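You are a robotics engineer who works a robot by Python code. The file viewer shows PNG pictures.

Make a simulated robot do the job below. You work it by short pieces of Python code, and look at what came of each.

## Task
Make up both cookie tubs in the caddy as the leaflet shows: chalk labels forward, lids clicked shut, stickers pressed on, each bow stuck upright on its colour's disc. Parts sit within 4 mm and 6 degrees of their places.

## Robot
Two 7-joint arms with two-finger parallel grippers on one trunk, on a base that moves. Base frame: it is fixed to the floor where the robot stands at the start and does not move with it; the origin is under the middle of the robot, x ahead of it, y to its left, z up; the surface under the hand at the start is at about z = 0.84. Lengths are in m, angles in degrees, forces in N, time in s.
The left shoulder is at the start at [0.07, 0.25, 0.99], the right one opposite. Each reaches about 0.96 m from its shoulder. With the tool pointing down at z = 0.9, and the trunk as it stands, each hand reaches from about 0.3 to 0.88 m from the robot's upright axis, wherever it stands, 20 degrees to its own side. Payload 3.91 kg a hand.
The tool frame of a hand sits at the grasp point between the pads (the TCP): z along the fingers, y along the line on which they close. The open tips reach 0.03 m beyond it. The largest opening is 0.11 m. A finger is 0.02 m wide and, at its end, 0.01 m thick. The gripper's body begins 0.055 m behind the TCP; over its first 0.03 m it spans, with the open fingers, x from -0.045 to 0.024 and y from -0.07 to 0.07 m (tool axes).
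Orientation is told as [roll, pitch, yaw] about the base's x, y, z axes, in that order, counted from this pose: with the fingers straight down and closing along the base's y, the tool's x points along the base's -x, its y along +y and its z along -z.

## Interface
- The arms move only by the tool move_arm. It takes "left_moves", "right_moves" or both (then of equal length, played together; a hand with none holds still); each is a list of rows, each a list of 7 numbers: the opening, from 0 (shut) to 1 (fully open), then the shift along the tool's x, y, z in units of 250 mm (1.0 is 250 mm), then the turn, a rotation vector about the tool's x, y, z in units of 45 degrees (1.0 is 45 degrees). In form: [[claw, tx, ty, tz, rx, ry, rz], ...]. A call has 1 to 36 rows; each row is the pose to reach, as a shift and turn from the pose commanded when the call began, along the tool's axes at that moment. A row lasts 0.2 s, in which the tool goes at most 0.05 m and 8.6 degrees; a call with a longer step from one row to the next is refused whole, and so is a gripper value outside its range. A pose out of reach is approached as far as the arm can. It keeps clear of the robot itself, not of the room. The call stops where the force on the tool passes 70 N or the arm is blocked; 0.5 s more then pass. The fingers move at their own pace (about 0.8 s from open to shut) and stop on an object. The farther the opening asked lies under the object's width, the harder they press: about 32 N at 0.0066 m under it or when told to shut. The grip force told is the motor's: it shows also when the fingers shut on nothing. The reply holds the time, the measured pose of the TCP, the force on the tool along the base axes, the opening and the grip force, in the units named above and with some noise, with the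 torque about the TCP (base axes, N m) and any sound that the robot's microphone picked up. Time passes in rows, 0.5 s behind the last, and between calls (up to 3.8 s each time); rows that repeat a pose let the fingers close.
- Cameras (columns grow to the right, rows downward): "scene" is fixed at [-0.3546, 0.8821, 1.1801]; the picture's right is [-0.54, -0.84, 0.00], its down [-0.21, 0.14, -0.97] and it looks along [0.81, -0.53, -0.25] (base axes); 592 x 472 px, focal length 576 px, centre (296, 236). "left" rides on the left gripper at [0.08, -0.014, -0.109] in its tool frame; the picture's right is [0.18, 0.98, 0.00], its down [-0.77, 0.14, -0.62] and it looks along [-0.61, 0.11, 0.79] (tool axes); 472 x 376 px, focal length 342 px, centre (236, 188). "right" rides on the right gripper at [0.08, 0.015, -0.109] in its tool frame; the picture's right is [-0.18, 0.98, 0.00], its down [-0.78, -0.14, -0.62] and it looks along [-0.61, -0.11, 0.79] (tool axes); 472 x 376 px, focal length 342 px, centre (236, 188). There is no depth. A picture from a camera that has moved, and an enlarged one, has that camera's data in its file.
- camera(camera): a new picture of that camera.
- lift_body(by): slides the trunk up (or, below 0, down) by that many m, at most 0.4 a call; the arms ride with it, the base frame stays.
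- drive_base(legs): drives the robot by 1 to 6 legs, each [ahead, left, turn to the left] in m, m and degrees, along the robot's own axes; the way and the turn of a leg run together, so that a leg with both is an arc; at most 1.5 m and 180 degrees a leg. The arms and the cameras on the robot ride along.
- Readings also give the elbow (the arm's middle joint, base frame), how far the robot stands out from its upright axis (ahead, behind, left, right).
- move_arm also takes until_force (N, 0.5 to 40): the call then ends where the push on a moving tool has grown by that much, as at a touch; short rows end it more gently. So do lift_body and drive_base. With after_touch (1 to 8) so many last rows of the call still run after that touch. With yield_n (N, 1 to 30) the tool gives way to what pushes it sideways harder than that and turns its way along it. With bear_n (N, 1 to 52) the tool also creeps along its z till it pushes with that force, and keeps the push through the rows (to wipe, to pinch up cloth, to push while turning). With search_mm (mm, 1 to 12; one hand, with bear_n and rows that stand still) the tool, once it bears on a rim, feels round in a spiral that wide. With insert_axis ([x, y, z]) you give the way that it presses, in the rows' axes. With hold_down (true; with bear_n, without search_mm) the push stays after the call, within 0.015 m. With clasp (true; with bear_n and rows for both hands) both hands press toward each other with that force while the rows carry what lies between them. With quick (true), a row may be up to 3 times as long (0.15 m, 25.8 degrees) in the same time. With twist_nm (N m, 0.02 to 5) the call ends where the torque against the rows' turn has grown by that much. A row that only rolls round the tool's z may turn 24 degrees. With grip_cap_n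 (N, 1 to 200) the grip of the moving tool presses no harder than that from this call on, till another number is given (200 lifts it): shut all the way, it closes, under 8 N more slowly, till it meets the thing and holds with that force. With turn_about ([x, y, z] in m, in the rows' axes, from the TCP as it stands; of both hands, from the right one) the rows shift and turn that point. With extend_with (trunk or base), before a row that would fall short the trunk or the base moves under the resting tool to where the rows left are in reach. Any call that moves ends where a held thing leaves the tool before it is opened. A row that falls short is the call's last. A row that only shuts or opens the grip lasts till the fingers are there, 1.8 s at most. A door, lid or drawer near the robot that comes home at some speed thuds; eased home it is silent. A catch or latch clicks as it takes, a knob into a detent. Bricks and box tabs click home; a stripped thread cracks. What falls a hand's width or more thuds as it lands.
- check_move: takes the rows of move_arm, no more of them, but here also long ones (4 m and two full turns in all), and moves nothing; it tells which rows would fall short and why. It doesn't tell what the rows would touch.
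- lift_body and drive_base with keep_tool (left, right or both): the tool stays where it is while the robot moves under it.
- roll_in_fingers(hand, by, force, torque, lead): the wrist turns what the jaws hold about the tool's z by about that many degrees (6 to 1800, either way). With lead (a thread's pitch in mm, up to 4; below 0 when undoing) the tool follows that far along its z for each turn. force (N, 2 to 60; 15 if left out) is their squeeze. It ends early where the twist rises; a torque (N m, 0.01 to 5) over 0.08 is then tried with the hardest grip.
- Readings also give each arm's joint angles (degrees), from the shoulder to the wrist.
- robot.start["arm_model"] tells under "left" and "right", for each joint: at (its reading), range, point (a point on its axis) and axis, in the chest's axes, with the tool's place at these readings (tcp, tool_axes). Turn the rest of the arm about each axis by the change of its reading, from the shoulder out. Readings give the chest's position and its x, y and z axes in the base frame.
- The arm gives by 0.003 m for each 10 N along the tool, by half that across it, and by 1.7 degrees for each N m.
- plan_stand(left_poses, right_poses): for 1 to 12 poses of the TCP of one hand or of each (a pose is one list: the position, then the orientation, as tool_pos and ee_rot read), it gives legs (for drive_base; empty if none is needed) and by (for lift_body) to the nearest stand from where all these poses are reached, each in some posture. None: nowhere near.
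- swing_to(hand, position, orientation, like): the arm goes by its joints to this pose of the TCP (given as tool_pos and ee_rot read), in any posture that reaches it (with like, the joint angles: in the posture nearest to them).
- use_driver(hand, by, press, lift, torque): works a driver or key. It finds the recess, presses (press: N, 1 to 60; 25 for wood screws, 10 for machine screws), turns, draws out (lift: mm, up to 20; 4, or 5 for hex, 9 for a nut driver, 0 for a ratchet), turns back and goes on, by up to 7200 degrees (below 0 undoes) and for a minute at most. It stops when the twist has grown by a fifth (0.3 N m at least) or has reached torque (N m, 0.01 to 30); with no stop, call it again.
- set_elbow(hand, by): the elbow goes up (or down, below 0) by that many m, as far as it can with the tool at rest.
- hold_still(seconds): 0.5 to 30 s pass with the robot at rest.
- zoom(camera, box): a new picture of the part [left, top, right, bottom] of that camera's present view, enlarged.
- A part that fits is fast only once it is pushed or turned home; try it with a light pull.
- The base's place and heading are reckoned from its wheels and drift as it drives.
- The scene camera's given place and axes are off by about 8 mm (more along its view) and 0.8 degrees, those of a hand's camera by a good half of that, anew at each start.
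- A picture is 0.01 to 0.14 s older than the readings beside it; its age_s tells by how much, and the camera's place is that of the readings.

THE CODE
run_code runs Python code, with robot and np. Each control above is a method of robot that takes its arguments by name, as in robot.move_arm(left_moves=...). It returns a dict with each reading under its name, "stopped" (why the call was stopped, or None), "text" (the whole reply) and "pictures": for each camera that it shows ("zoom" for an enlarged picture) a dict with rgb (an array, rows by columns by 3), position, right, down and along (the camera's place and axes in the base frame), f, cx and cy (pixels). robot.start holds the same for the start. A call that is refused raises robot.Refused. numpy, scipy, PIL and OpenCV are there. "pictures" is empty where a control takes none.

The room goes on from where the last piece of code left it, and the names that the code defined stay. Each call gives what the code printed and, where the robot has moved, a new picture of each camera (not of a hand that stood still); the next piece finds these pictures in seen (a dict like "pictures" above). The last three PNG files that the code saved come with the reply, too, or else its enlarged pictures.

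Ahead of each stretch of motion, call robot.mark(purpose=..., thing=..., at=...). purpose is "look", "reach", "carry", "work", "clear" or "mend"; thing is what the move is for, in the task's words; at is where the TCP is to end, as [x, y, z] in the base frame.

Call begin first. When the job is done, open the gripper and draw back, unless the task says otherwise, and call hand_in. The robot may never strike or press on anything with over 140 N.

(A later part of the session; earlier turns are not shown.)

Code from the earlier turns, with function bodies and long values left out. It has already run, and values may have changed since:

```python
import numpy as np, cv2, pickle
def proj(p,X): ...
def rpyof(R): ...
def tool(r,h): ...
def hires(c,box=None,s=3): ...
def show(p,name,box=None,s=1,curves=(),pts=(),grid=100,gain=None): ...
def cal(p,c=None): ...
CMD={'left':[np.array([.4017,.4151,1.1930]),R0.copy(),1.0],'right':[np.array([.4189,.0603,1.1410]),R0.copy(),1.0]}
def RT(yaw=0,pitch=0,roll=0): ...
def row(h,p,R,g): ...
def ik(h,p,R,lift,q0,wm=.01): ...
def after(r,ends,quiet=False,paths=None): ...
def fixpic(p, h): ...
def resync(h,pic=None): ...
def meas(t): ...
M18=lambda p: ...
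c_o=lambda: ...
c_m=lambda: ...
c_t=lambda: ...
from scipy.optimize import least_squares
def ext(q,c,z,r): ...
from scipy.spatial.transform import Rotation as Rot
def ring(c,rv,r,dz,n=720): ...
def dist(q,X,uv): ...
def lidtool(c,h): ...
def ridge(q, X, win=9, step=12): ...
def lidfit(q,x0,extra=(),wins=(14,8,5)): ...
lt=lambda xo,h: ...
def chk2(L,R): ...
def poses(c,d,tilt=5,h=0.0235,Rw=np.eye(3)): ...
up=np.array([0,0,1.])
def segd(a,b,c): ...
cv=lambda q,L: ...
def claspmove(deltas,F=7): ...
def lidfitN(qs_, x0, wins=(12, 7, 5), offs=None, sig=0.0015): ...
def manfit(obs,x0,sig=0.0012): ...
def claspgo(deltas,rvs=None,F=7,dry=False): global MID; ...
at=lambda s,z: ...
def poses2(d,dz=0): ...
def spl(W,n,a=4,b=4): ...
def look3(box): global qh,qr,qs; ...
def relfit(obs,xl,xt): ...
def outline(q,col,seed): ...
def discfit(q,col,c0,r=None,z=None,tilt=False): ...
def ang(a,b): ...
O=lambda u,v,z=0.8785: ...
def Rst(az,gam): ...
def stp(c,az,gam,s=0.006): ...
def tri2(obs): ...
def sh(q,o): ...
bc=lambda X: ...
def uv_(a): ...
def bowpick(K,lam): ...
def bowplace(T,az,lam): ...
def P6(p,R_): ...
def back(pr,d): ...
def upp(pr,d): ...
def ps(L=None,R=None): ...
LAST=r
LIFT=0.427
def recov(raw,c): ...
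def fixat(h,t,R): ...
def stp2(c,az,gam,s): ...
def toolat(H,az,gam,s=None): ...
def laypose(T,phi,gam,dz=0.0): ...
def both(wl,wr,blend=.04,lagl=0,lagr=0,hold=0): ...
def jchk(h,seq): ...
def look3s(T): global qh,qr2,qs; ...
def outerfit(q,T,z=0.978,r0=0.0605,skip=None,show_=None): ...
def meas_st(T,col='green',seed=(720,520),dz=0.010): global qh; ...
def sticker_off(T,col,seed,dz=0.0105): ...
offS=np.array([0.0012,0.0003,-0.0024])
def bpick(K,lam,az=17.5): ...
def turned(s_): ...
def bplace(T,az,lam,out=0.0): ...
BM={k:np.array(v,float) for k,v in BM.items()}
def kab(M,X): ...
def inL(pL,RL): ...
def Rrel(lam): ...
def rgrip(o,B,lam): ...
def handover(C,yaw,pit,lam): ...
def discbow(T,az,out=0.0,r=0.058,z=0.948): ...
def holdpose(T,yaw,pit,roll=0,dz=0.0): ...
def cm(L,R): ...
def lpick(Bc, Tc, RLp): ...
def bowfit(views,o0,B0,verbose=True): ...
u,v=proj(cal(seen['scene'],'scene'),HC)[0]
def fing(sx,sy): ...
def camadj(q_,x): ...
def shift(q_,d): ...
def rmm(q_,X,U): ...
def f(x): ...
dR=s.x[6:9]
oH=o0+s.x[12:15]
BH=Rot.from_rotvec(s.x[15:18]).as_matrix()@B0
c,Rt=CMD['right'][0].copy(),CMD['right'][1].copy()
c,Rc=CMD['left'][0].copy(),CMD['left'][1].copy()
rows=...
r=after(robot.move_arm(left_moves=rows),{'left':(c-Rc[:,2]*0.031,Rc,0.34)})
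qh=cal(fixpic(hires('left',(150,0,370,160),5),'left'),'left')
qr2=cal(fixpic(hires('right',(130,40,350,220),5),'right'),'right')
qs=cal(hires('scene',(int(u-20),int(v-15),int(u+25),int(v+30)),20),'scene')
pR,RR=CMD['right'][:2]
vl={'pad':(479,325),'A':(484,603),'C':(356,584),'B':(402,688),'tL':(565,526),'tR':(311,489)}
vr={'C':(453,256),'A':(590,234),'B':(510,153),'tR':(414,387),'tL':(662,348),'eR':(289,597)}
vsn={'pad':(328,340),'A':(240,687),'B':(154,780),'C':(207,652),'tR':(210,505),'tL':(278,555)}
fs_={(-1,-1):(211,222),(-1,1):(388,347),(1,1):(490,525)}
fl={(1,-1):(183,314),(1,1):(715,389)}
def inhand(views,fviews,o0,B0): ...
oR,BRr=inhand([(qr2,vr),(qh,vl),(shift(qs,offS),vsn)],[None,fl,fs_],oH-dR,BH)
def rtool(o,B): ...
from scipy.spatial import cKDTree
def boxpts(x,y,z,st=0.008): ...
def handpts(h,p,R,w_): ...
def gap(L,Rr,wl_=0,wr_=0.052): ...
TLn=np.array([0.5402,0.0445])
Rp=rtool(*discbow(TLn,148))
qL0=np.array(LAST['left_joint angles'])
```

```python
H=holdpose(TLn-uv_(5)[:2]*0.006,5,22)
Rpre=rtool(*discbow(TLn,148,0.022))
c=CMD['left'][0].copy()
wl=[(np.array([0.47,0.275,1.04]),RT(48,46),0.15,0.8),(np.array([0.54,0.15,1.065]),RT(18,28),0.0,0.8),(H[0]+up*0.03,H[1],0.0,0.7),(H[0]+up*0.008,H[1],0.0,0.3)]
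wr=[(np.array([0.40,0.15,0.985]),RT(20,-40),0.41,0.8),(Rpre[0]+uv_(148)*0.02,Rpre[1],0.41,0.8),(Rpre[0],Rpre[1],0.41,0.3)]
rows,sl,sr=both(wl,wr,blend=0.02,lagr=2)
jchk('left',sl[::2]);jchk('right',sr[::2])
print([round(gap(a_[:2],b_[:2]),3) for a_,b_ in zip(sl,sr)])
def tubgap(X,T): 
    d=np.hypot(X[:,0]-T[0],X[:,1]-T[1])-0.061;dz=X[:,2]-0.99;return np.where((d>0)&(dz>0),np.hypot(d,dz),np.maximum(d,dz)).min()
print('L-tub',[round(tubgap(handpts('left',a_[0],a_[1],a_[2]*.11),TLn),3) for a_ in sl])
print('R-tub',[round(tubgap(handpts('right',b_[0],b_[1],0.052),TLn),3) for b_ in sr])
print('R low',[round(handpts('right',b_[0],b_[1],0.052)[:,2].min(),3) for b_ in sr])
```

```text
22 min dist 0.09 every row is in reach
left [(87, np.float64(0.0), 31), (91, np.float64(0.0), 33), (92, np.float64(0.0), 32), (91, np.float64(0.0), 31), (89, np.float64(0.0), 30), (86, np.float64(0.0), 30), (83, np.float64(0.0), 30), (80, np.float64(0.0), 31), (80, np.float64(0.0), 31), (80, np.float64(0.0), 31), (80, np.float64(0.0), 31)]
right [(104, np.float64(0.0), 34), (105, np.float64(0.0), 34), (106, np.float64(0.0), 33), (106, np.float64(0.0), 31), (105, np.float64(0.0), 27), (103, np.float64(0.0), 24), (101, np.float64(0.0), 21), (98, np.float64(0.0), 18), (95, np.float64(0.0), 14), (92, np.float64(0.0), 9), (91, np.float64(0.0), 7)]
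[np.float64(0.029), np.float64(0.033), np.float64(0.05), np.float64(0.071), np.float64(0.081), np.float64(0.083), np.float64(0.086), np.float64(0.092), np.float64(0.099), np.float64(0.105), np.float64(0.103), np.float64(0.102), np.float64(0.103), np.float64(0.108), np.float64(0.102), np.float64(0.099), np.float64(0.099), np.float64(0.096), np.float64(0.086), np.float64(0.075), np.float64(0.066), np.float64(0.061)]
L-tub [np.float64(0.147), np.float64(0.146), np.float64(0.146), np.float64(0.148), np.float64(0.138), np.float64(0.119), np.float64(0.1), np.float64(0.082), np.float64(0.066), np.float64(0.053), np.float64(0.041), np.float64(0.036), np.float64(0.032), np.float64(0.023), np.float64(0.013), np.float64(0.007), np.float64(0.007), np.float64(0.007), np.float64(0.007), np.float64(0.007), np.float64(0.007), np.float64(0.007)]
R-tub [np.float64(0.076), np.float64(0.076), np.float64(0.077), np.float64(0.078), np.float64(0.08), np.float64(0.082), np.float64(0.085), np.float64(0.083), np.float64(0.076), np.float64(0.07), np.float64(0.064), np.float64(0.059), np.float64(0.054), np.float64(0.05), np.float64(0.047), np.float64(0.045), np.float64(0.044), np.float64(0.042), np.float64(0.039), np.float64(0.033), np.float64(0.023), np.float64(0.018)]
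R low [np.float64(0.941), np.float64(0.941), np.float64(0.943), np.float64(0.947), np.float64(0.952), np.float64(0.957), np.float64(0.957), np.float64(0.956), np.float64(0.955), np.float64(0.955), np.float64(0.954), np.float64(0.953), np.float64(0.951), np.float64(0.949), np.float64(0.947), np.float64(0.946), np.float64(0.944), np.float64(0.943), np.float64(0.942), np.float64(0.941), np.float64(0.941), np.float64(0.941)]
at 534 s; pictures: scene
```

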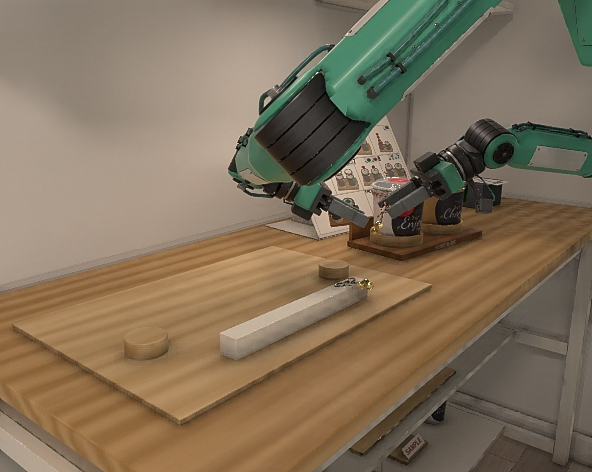

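```python
robot.mark(purpose='carry',thing='red bow',at=list(map(float,Rp[0])))
r=after(robot.move_arm(**rows),{'left':sl[-1],'right':sr[-1]})
print(r['left_elbow'],r['right_elbow'])
qr2=cal(fixpic(hires('right',(110,30,380,240),4),'right'),'right')
def discring(T,az,r=0.058,z=0.948,rad=0.024,tilt=0):
    o,B=discbow(T,az,0,r,z);th=np.linspace(0,2*np.pi,200);e1=B[:,0]*np.cos(tilt)+B[:,2]*np.sin(tilt)
    return o+rad*(np.cos(th)[:,None]*e1+np.sin(th)[:,None]*B[:,1])
show(qr2,'a.png',curves=[proj(qr2,discring(TLn,148))])
qh=cal(fixpic(hires('left',(100,0,420,240),3),'left'),'left');show(qh,'b.png',curves=[proj(qh,discring(TLn,148))])
qs=cal(hires('scene',(365,165,440,240),12),'scene');show(qs,'c.png')
```

```text
left pos [0.5494 0.0471 1.029 ] rot [0.0, 22.0, 5.5] err mm [4.  2.1 0.1] [0.  0.  0.5] F [-0.3, -0.7, -0.3] T [0.0, -0.01, 0.0] open 0.0 grip 25.2 q [59.3, 18.3, -74.4, 80.3, 80.3, -99.3, 65.1]
right pos [0.4574 0.0944 0.9732] rot [1.4, -29.0, -32.6] err mm [ 1.  -1.4  0.7] [ 0.2 -0.3  0.1] F [-1.1, 0.3, 0.4] T [-0.02, -0.01, 0.01] open 0.0518 grip 24.1 q [19.9, -7.6, -60.5, 92.0, -16.4, -107.4, 87.0]
clock: 539.7 | left joints allow a turn about the tool's z of: [230.0, -110.0] | right joints allow a turn about the tool's z of: [0.0, -320.0] | stopped: None
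[0.4032, 0.357, 1.2205] [0.2122, -0.1813, 1.0445]
at 540 s; pictures: scene, right, left, a.png, b.png, c.png
```

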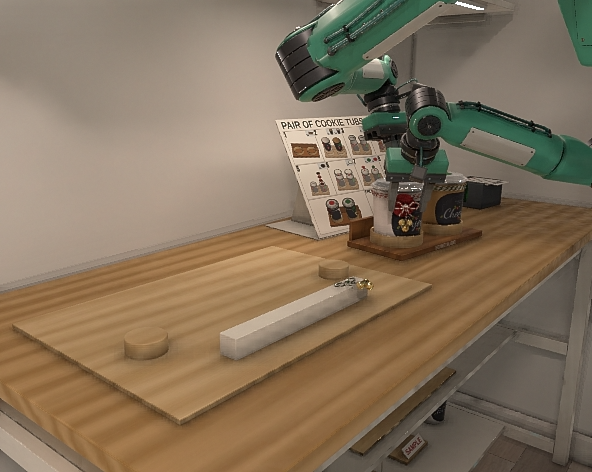

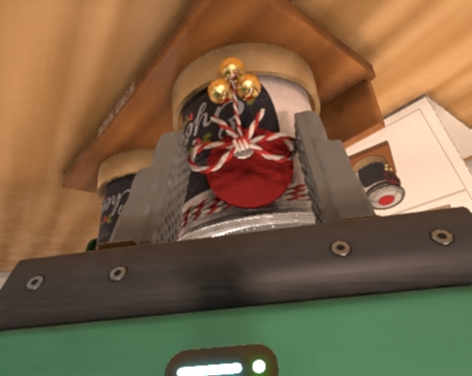

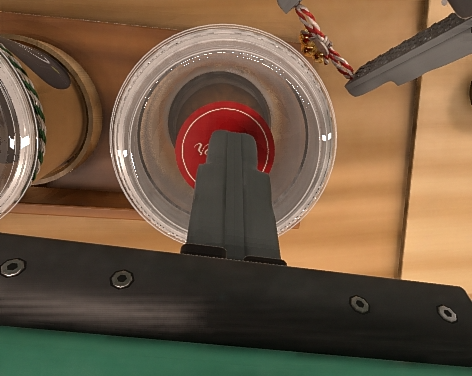

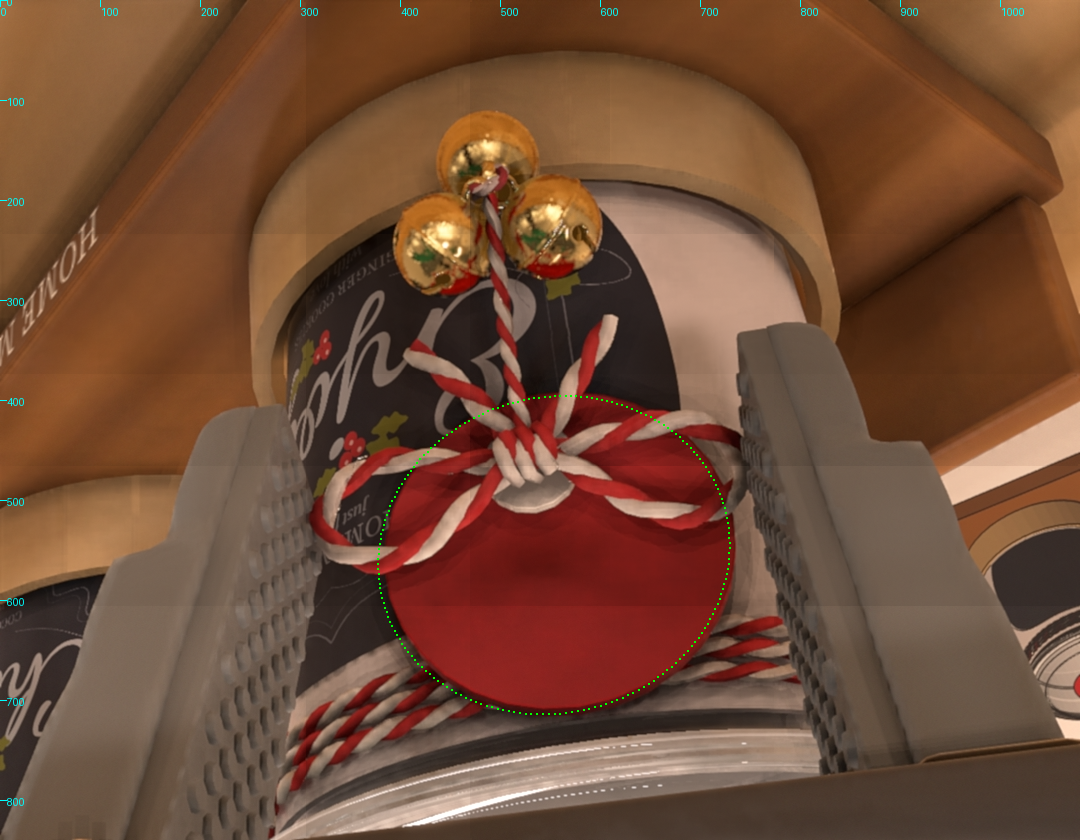

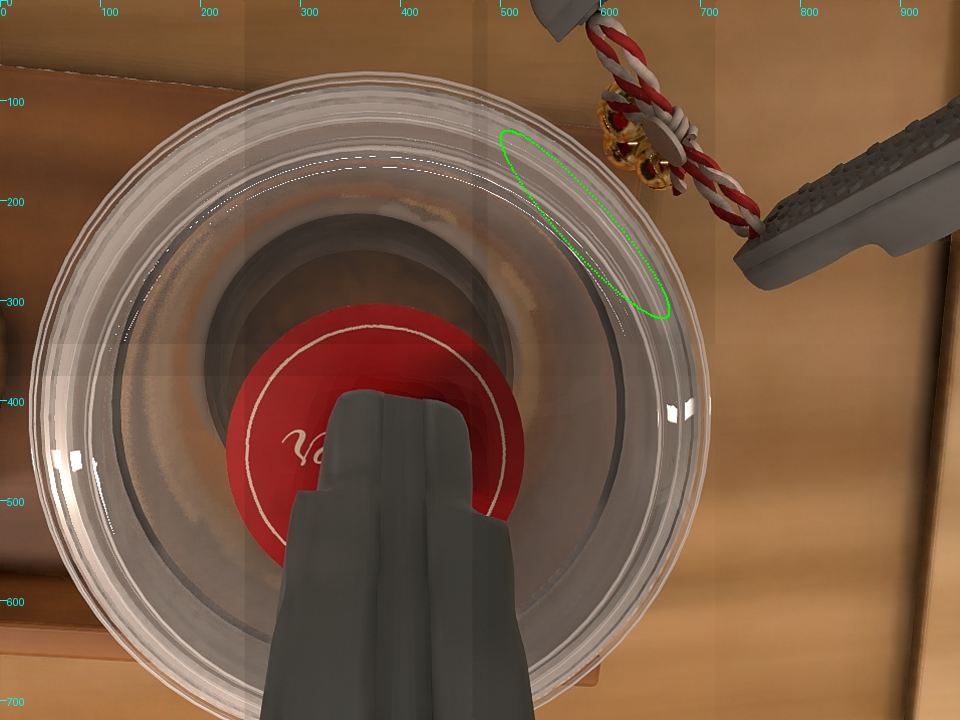

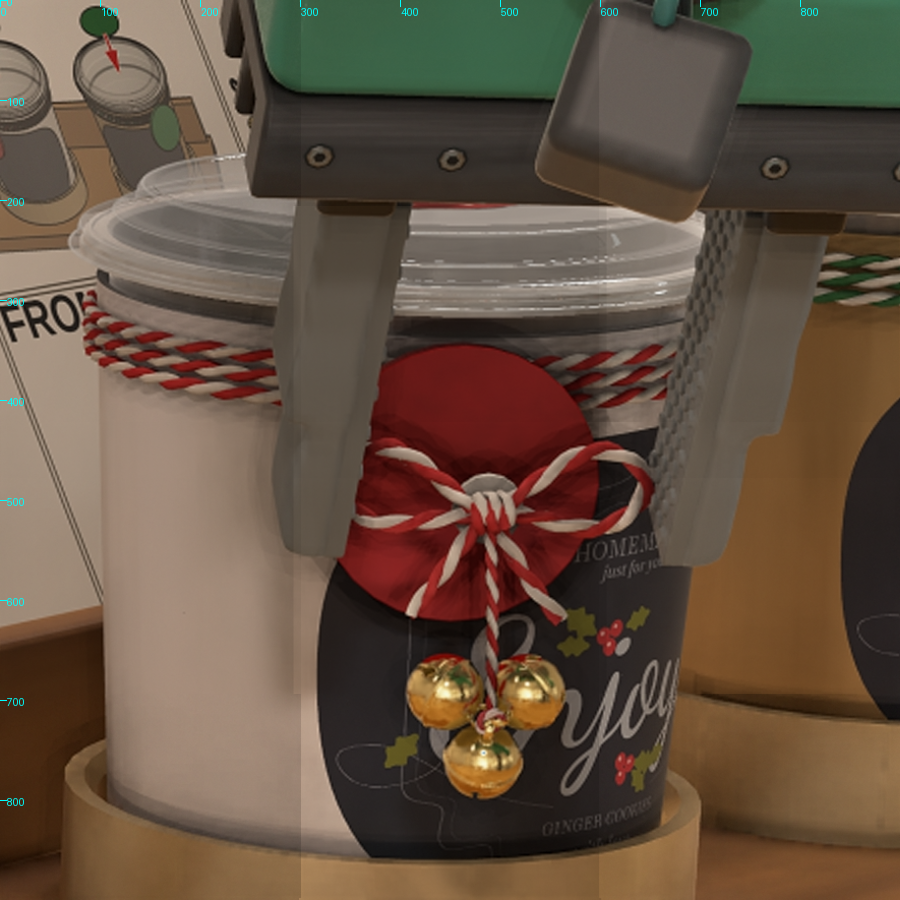

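```python
cl=CMD['left'][0].copy();Rl=CMD['left'][1].copy();cr_=CMD['right'][0].copy();Rr_=CMD['right'][1].copy()
tgt=rtool(*discbow(TLn,148,0.007))[0]
zl=[0.003,0.006,0.008,0.010,0.0125,0.015,0.0175,0.0185,0.0185];ss=[0.05,0.15,0.3,0.45,0.6,0.75,0.9,1,1]
robot.mark(purpose='work',thing='ginger tub held down, red bow brought to its disc',at=list(map(float,Rp[0])))
r=after(robot.move_arm(left_moves=[row('left',cl-up*z,Rl,0) for z in zl],right_moves=[row('right',cr_+(tgt-cr_)*s_,Rr_,0.41) for s_ in ss]),{'left':(cl-up*zl[-1],Rl,0.),'right':(tgt,Rr_,0.41)})
qr2=cal(fixpic(hires('right',(170,50,320,220),6),'right'),'right');show(qr2,'a.png',curves=[proj(qr2,discring(TLn,148))])
qs=cal(hires('scene',(385,188,425,236),21),'scene');show(qs,'b.png',curves=[proj(qs,discring(TLn,148))])
qh=cal(fixpic(hires('left',(230,0,400,130),6),'left'),'left');show(qh,'c.png')
```

```text
left pos [0.5482 0.0452 1.0219] rot [-0.2, 22.0, 5.4] err mm [ 2.1 -0.1 11.5] [-0.2 -0.   0.5] F [-2.2, 1.8, 25.2] T [0.04, 0.08, -0.01] open 0.0 grip 24.9 q [58.7, 17.8, -74.5, 78.9, 79.6, -98.6, 63.9]
right pos [0.4704 0.0884 0.9723] rot [1.4, -29.0, -32.6] err mm [ 1.3  0.5 -0.2] [ 0.2 -0.3  0.1] F [1.6, 0.1, -0.3] T [0.0, 0.0, -0.01] open 0.0518 grip 24.7 q [20.8, -7.0, -59.0, 91.2, -15.5, -106.3, 85.9]
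clock: 542.4 | left joints allow a turn about the tool's z of: [230.0, -110.0] | right joints allow a turn about the tool's z of: [0.0, -320.0] | stopped: None
at 542 s; pictures: scene, right, left, a.png, b.png, c.png
```

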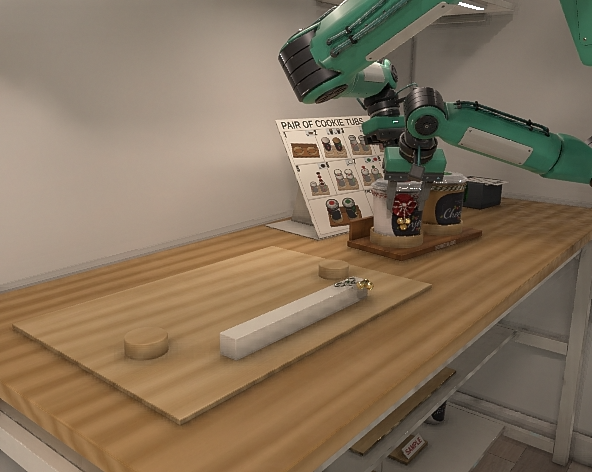

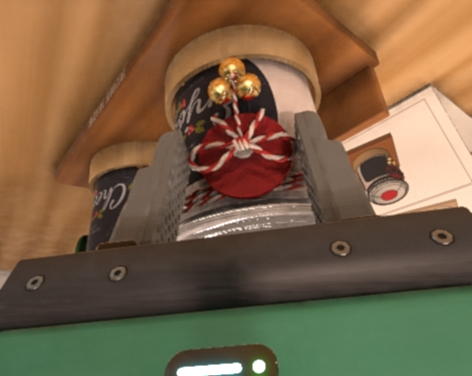

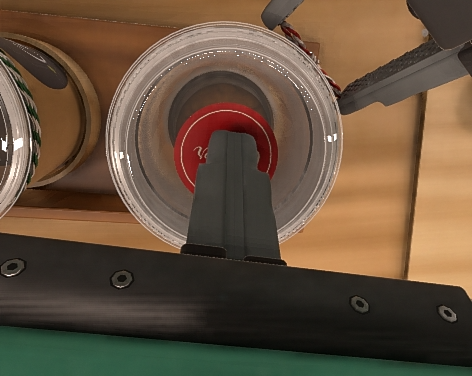

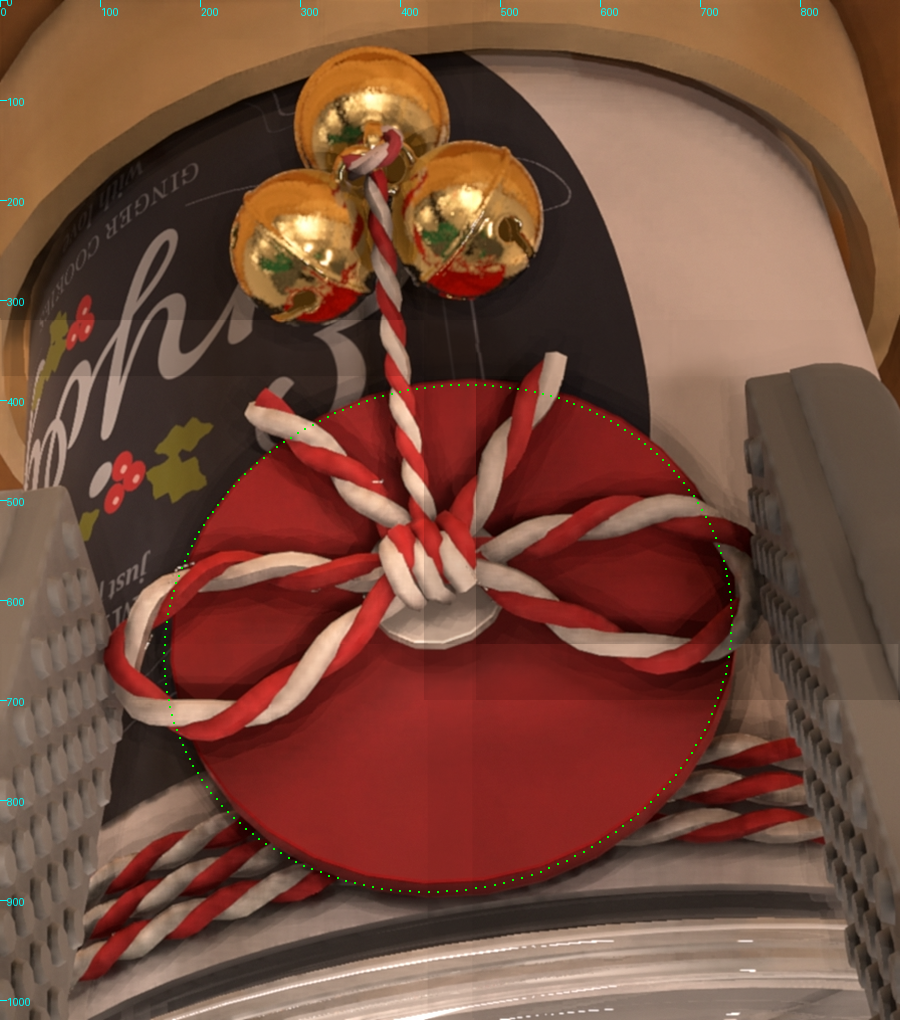

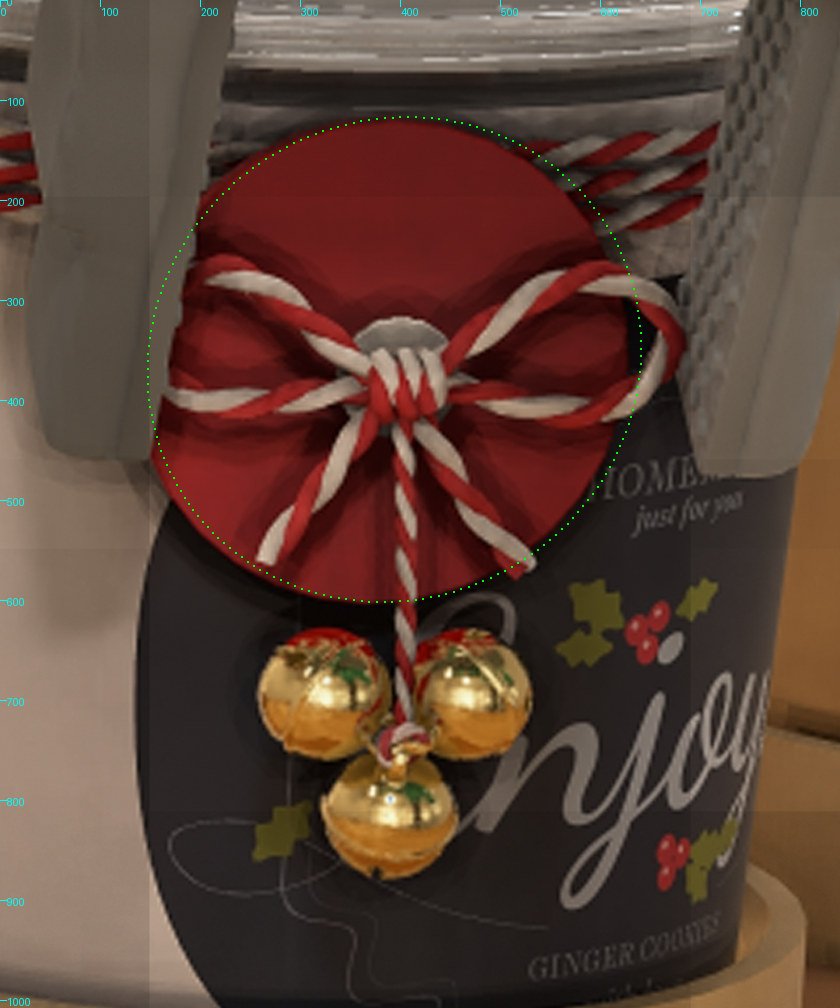

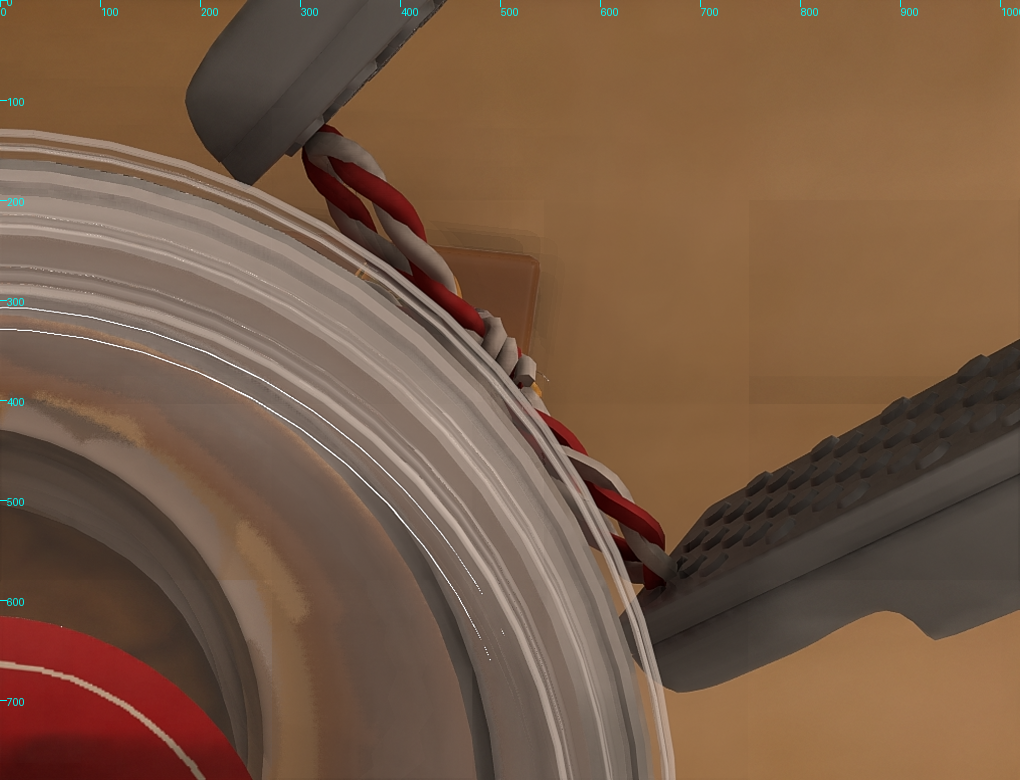

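```python
import inspect
q=cal(fixpic(hires('right',(60,20,420,320),3),'right'),'right')
pR,RR=CMD['right'][0],CMD['right'][1]
o=pR+RR@oR;B=RR@BRr
show(q,'a.png',curves=[proj(q,discring(TLn,148))],pts=proj(q,np.array([o+B@BM[k] for k in BM]+[discbow(TLn,148)[0]])))
s=cal(hires('scene',(375,180,435,240),12) if False else hires('scene',(370,175,440,245),6),'scene')
show(s,'b.png',s=2,curves=[proj(s,discring(TLn,148))],pts=proj(s,np.array([o+B@BM[k] for k in BM])))
print(o,B,LAST['text'][:1500])
```

```text
[0.4853 0.079  0.948 ] [[-0.      0.5299 -0.848 ]
 [ 0.      0.848   0.5299]
 [ 1.     -0.      0.    ]] clock: 542.4
left_tool_pos: [0.5482, 0.0452, 1.0219]
left_ee_rot: [-0.2, 22.0, 5.4]
left_force: [-2.2, 1.8, 25.2]
left_torque: [0.04, 0.08, -0.01]
left_opening: 0.0
left_grasp_force: 24.9
left_joint angles: [58.7, 17.8, -74.5, 78.9, 79.6, -98.6, 63.9]
left_elbow: [0.4038, 0.3539, 1.2157]
right_tool_pos: [0.4704, 0.0884, 0.9723]
right_ee_rot: [1.4, -29.0, -32.6]
right_force: [1.6, 0.1, -0.3]
right_torque: [0.0, 0.0, -0.01]
right_opening: 0.0518
right_grasp_force: 24.7
right_joint angles: [20.8, -7.0, -59.0, 91.2, -15.5, -106.3, 85.9]
right_elbow: [0.2184, -0.1845, 1.05]
left joints allow a turn about the tool's z of: [230.0, -110.0]
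right joints allow a turn about the tool's z of: [0.0, -320.0]
trunk travel left (down, up): [-0.847, 0.093]
robot x, y, heading: [0.0002, -0.0024, -0.1]
stands out: [0.683, 0.29, 0.436, 0.315]
chest position: [0.0012, 0.0, 1.4123]
chest axes: [[1.0, 0.0, -0.0012], [0.0, 1.0, -0.0008], [0.0012, 0.0008, 1.0]]
at 542 s; pictures: a.png, b.png
```

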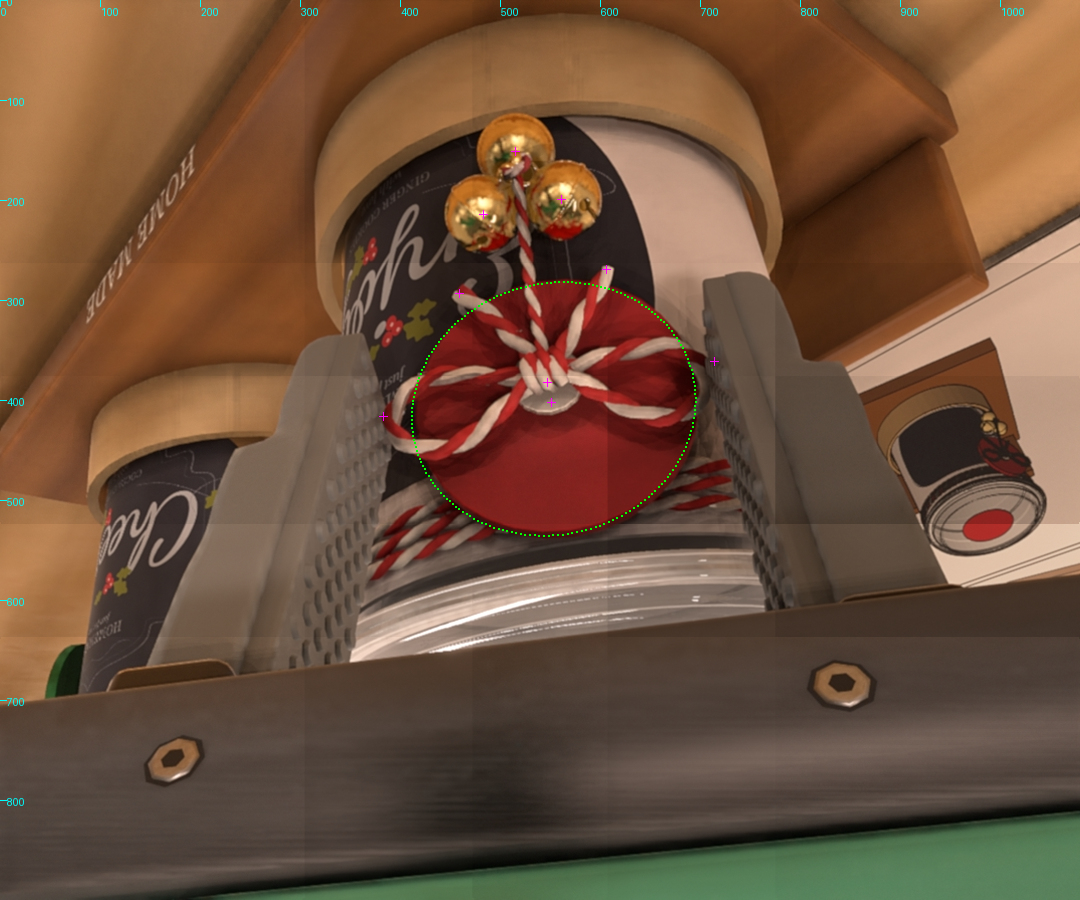

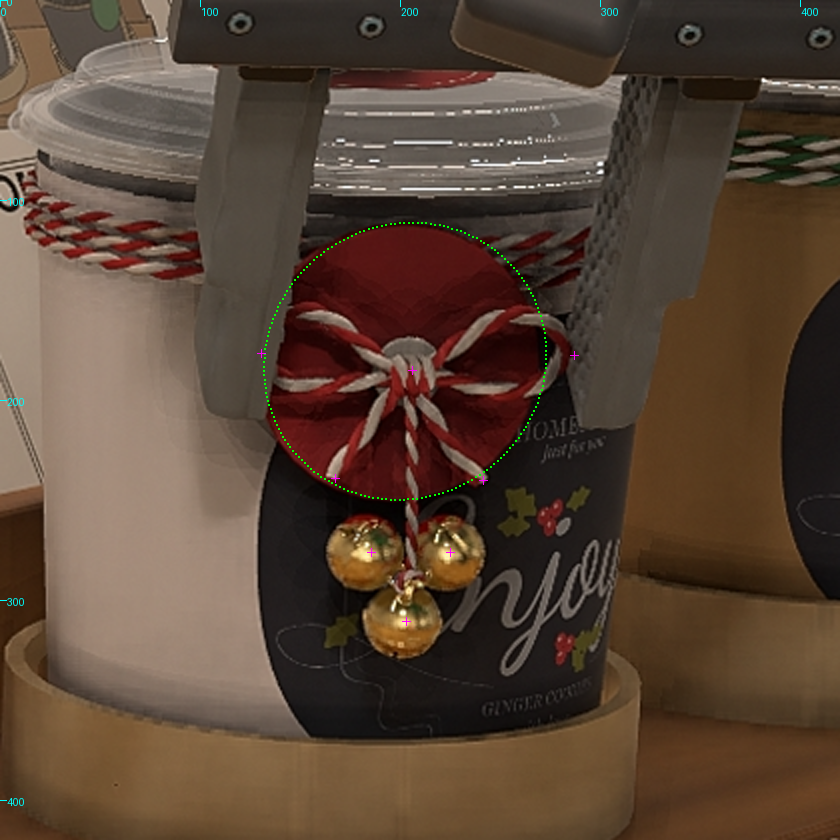

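```python
for sx in (1,-1):
    for sy in (1,-1):
        c=np.array([sx*0.0096,sy*0.026,0.030]);print(np.round(BRr.T@(c-oR)*1e3,1))
n148=uv_(148)
p0,R0=rtool(*discbow(TLn,148,0.007))
corr=np.array([0,0,-0.0003])
robot.mark(purpose='work',thing='red bow',at=list(map(float,rtool(*discbow(TLn,148,-0.004))[0])))
pa=CMD['right'][0].copy();Ra=CMD['right'][1].copy()
seq=[(pa+corr*min(1,(i+1)/3)-n148*0.0015*(i+1),Ra,0.41) for i in range(10)]
r=robot.move_arm(right_moves=[row('right',*x) for x in seq],until_force=5)
print(r['text'][:900])
```

```text
[-6.  25.6 12.2]
[ -6.8 -26.4  12.2]
[ 3.3 25.4 -4.6]
[  2.5 -26.5  -4.6]
clock: 544.5
left_tool_pos: [0.55, 0.045, 1.02]
left_ee_rot: [-0.5, 21.8, 5.2]
left_force: [1.4, 0.0, 2.2]
left_torque: [0.01, -0.02, 0.04]
left_opening: 0.0
left_grasp_force: 24.8
left_joint angles: [58.7, 17.9, -74.3, 79.3, 79.6, -98.5, 64.1]
left_elbow: [0.4027, 0.3533, 1.2166]
right_tool_pos: [0.4769, 0.0833, 0.9716]
right_ee_rot: [1.5, -28.7, -32.5]
right_force: [0.1, 0.2, -0.8]
right_torque: [-0.03, 0.03, -0.01]
right_opening: 0.0518
right_grasp_force: 24.5
right_joint angles: [21.0, -6.7, -58.4, 91.3, -15.2, -106.0, 85.4]
right_elbow: [0.2212, -0.1868, 1.0464]
right joints allow a turn about the tool's z of: [10.0, -320.0]
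trunk travel left (down, up): [-0.847, 0.093]
robot x, y, heading: [0.0003, -0.0024, -0.1]
stands out: [0.685, 0.29, 0.437, 0.315]
chest position: [0.0048, 0.0008, 1.4117]
chest axes: [[1.0, -0.0001, -0.0034], [0.0001, 1.0, -0.0008], [0.0034, 0.0008, 1.0]]
stopp
at 544 s; pictures: scene, right
```

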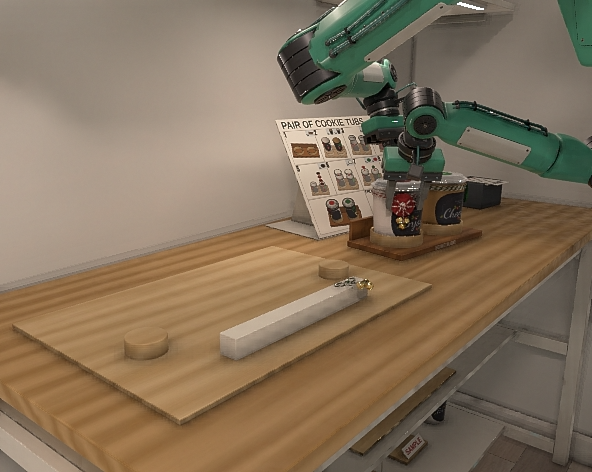

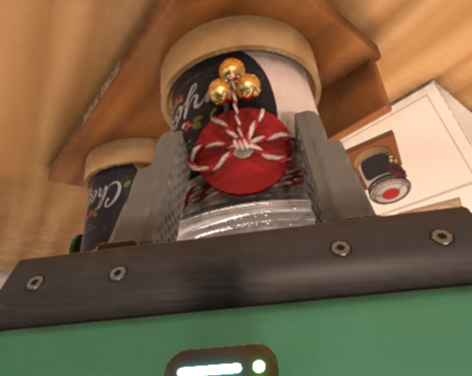

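```python
print(r['stopped']);print(r['text'][880:])
LAST=r
pR,RR=tool(r,'right');print(pR,(pR-pa)@n148,pR-pa)
q=cal(fixpic(hires('right',(60,20,420,320),3),'right'),'right')
o=pR+RR@oR;B=RR@BRr
show(q,'a.png',curves=[proj(q,discring(TLn,148))],pts=proj(q,np.array([o+B@BM[k] for k in BM]+[discbow(TLn,148)[0]])))
s=cal(hires('scene',(370,175,440,245),6),'scene')
show(s,'b.png',s=2,curves=[proj(s,discring(TLn,148))],pts=proj(s,np.array([o+B@BM[k] for k in BM])))
print(o,B)
```

```text
stopped in row 8 (right hand): the force on the tool changed by as much as was asked; the commanded pose now lies on the row's line, as far along as the tool got
 0.0008, 1.0]]
stopped in row 8 (right hand): the force on the tool changed by as much as was asked; the commanded pose now lies on the row's line, as far along as the tool got
[0.4769 0.0833 0.9716] -0.008906767418054117 [ 0.0076 -0.0047 -0.0009]
[0.4943 0.0624 0.9575] [[-0.4189  0.8385 -0.3484]
 [ 0.2359  0.471   0.85  ]
 [ 0.8768  0.274  -0.3951]]
at 544 s; pictures: a.png, b.png
```

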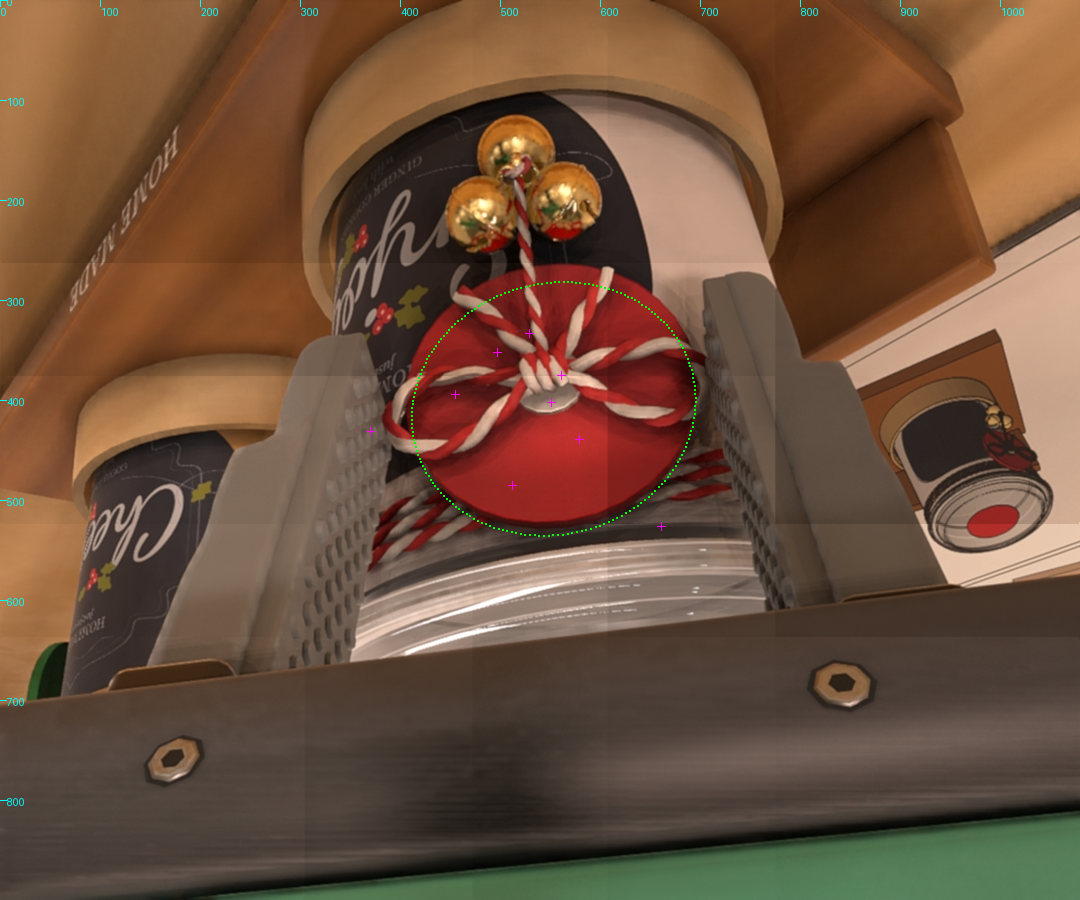

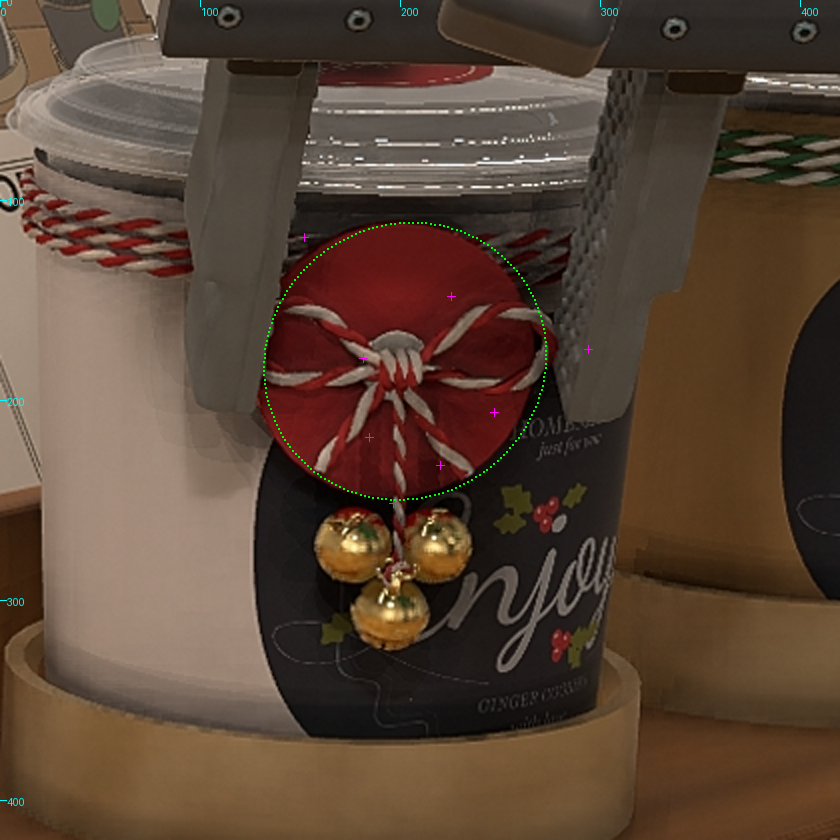

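```python
import re
R0=np.diag([-1.,1,-1])
print(rpyof(RT(10,20)))
LAST=r
resync('left');resync('right',seen['right'])
pl,Rl,_=CMD['left'];pr,Rr,_=CMD['right']
pl=pl.copy();pr=pr.copy()
print((pr-pa)@n148, pr-pa)
sl=[(pl-up*d,Rl,0.0) for d in (0.003,0.006,0.009,0.0105)]+[(pl-up*0.0105,Rl,0.0)]*9
sr=[(pr,Rr,0.41)]*4+[(pr-n148*d,Rr,0.41) for d in (0.0015,0.003,0.0045,0.0055)]+[(pr-n148*0.0055,Rr,0.41)]*5
robot.mark(purpose='work',thing='red bow',at=list(map(float,sr[-1][0])))
r=after(robot.move_arm(left_moves=[row('left',*x) for x in sl],right_moves=[row('right',*x) for x in sr]),{'left':sl[-1],'right':sr[-1]})
print(r['text'][:700])
s=cal(hires('scene',(370,175,440,245),6),'scene')
show(s,'b.png',s=2,curves=[proj(s,discring(TLn,148))])
```

```text
[ 0. 20. 10.]
resync [0.55  0.045 1.02 ] [-0.5 21.8  5.2]
resync [0.4762 0.0839 0.9711] [  1.4452 -28.723  -32.4301]
-0.008026030159469816 [ 0.0069 -0.0041 -0.0014]
left pos [0.5511 0.0453 1.0214] rot [-0.8, 21.6, 5.0] err mm [ 1.1  0.3 11.9] [-0.3 -0.2 -0.1] F [1.8, -0.4, 22.6] T [-0.01, -0.03, 0.02] open 0.0 grip 25.5 q [58.7, 17.7, -74.2, 78.5, 79.4, -98.2, 63.4]
right pos [0.4777 0.0826 0.9727] rot [1.5, -28.7, -32.4] err mm [-3.2  1.7  1.6] [ 0.1 -0.   0.1] F [-7.4, 4.6, 1.4] T [0.14, 0.16, 0.05] open 0.0518 grip 24.9 q [21.1, -6.6, -58.1, 91.1, -14.8, -105.7, 85.0]
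clock: 547.1 | left joints allow a turn about the tool's z of: [230.0, -110.0] | right joints allow a turn about the tool's z of: [10.0, -320.0] | stopped: None
clock: 547.1
left_tool_pos: [0.5511, 0.0453, 1.0214]
left_ee_rot: [-0.8, 21.6, 5.0]
left_force: [1.8, -0.4, 22.6]
left_mean force: [1.11, -0.6, 24.12]
left_torque: [-0.01, -0.03, 0.02]
left_opening: 0.0
left_grasp_force: 25.5
left_joint angles: [58.7, 17.7, -74.2, 78.5, 79.4, -98.2, 63.4]
left_elbow: [0.404, 0.3535, 1.2153]
right_tool_pos: [0.4777, 0.0826, 0.9727]
right_ee_rot: [1.5, -28.7, -32.4]
right_force: [-7.4, 4.6, 1.4]
right_mean force: [-7.18, 3.99, 0.85]
right_torque: [0.14, 0.16, 0.05]
right_opening: 0.0518
right_grasp_force: 24.9
right_joint angles: [21.1, -6.6, -58.1, 91.1, -14.8, -105.7, 85.0]
right_elbow: [0.2222, -0.1871, 1.0463]
left joints allow a turn about the tool's z of
at 547 s; pictures: scene, b.png
```

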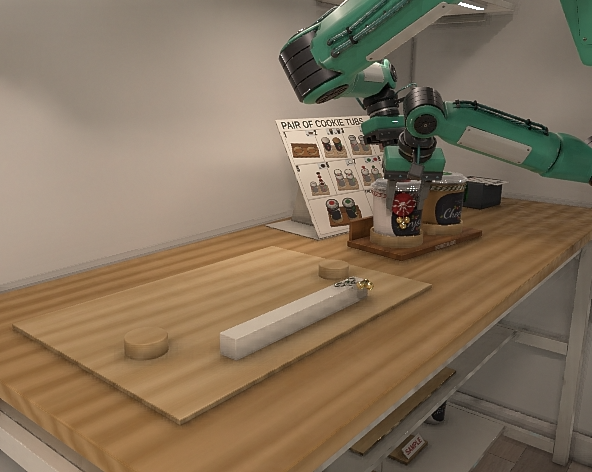

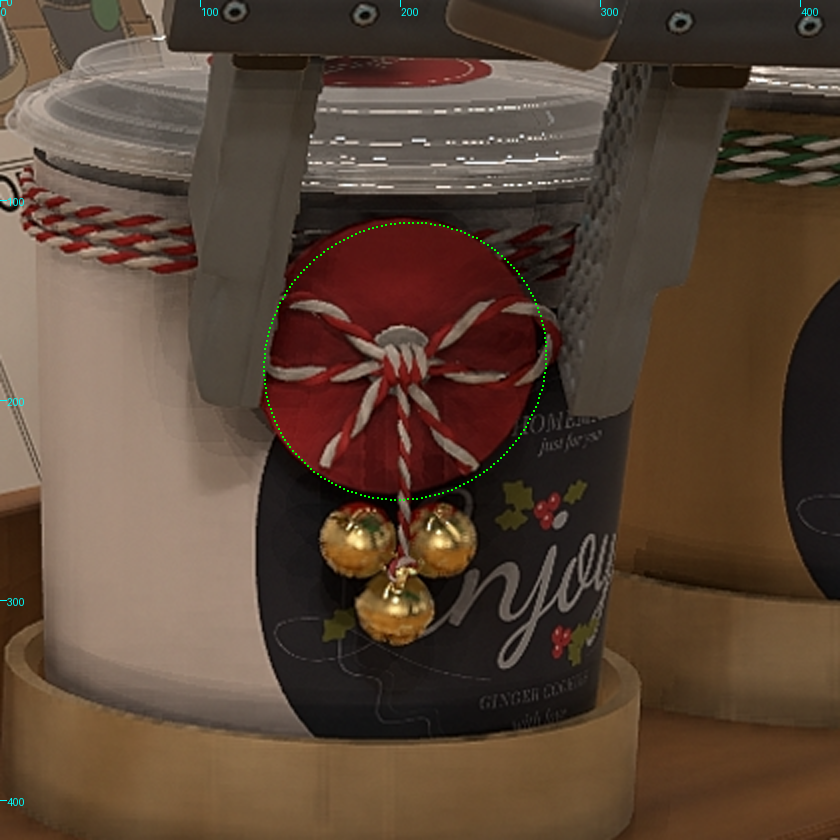

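```python
pl2=CMD['left'][0].copy();pr2=CMD['right'][0].copy()
sl=[(pl2-up*d,Rl,0.0) for d in (0.0015,0.003)]+[(pl2-up*0.003,Rl,0.0)]*6
sr=[(pr2-n148*d,Rr,0.41) for d in (0.001,0.002,0.003)]+[(pr2-n148*0.003,Rr,0.41)]*5
r=after(robot.move_arm(left_moves=[row('left',*x) for x in sl],right_moves=[row('right',*x) for x in sr]),{'left':sl[-1],'right':sr[-1]})
print(r['left_mean force'],r['right_mean force'],[l for l in r['text'].split('\n') if 'sound' in l or 'heard' in l])
s=cal(hires('scene',(370,175,440,245),6),'scene')
show(s,'b.png',s=2,curves=[proj(s,discring(TLn,148))])
q=cal(fixpic(hires('right',(60,20,420,320),3),'right'),'right')
show(q,'a.png')
```

```text
left pos [0.5516 0.0451 1.0213] rot [-0.9, 21.3, 5.1] err mm [ 1.6  0.1 14.8] [-0.3 -0.5  0. ] F [2.0, -1.5, 30.2] T [0.01, -0.01, 0.0] open 0.0 grip 24.6 q [58.7, 17.6, -74.1, 78.2, 79.3, -98.1, 63.1]
right pos [0.4778 0.0827 0.9735] rot [1.4, -28.5, -32.2] err mm [-5.6  3.4  2.4] [0.1 0.2 0.2] F [-11.0, 5.2, 2.9] T [0.1, 0.23, 0.05] open 0.0518 grip 24.7 q [21.3, -6.7, -57.8, 91.0, -14.6, -105.7, 84.8]
clock: 548.8 | left joints allow a turn about the tool's z of: [230.0, -110.0] | right joints allow a turn about the tool's z of: [10.0, -320.0] | stopped: None
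[2.21, -1.17, 29.9] [-11.03, 5.85, 1.39] []
at 549 s; pictures: scene, b.png, a.png
```

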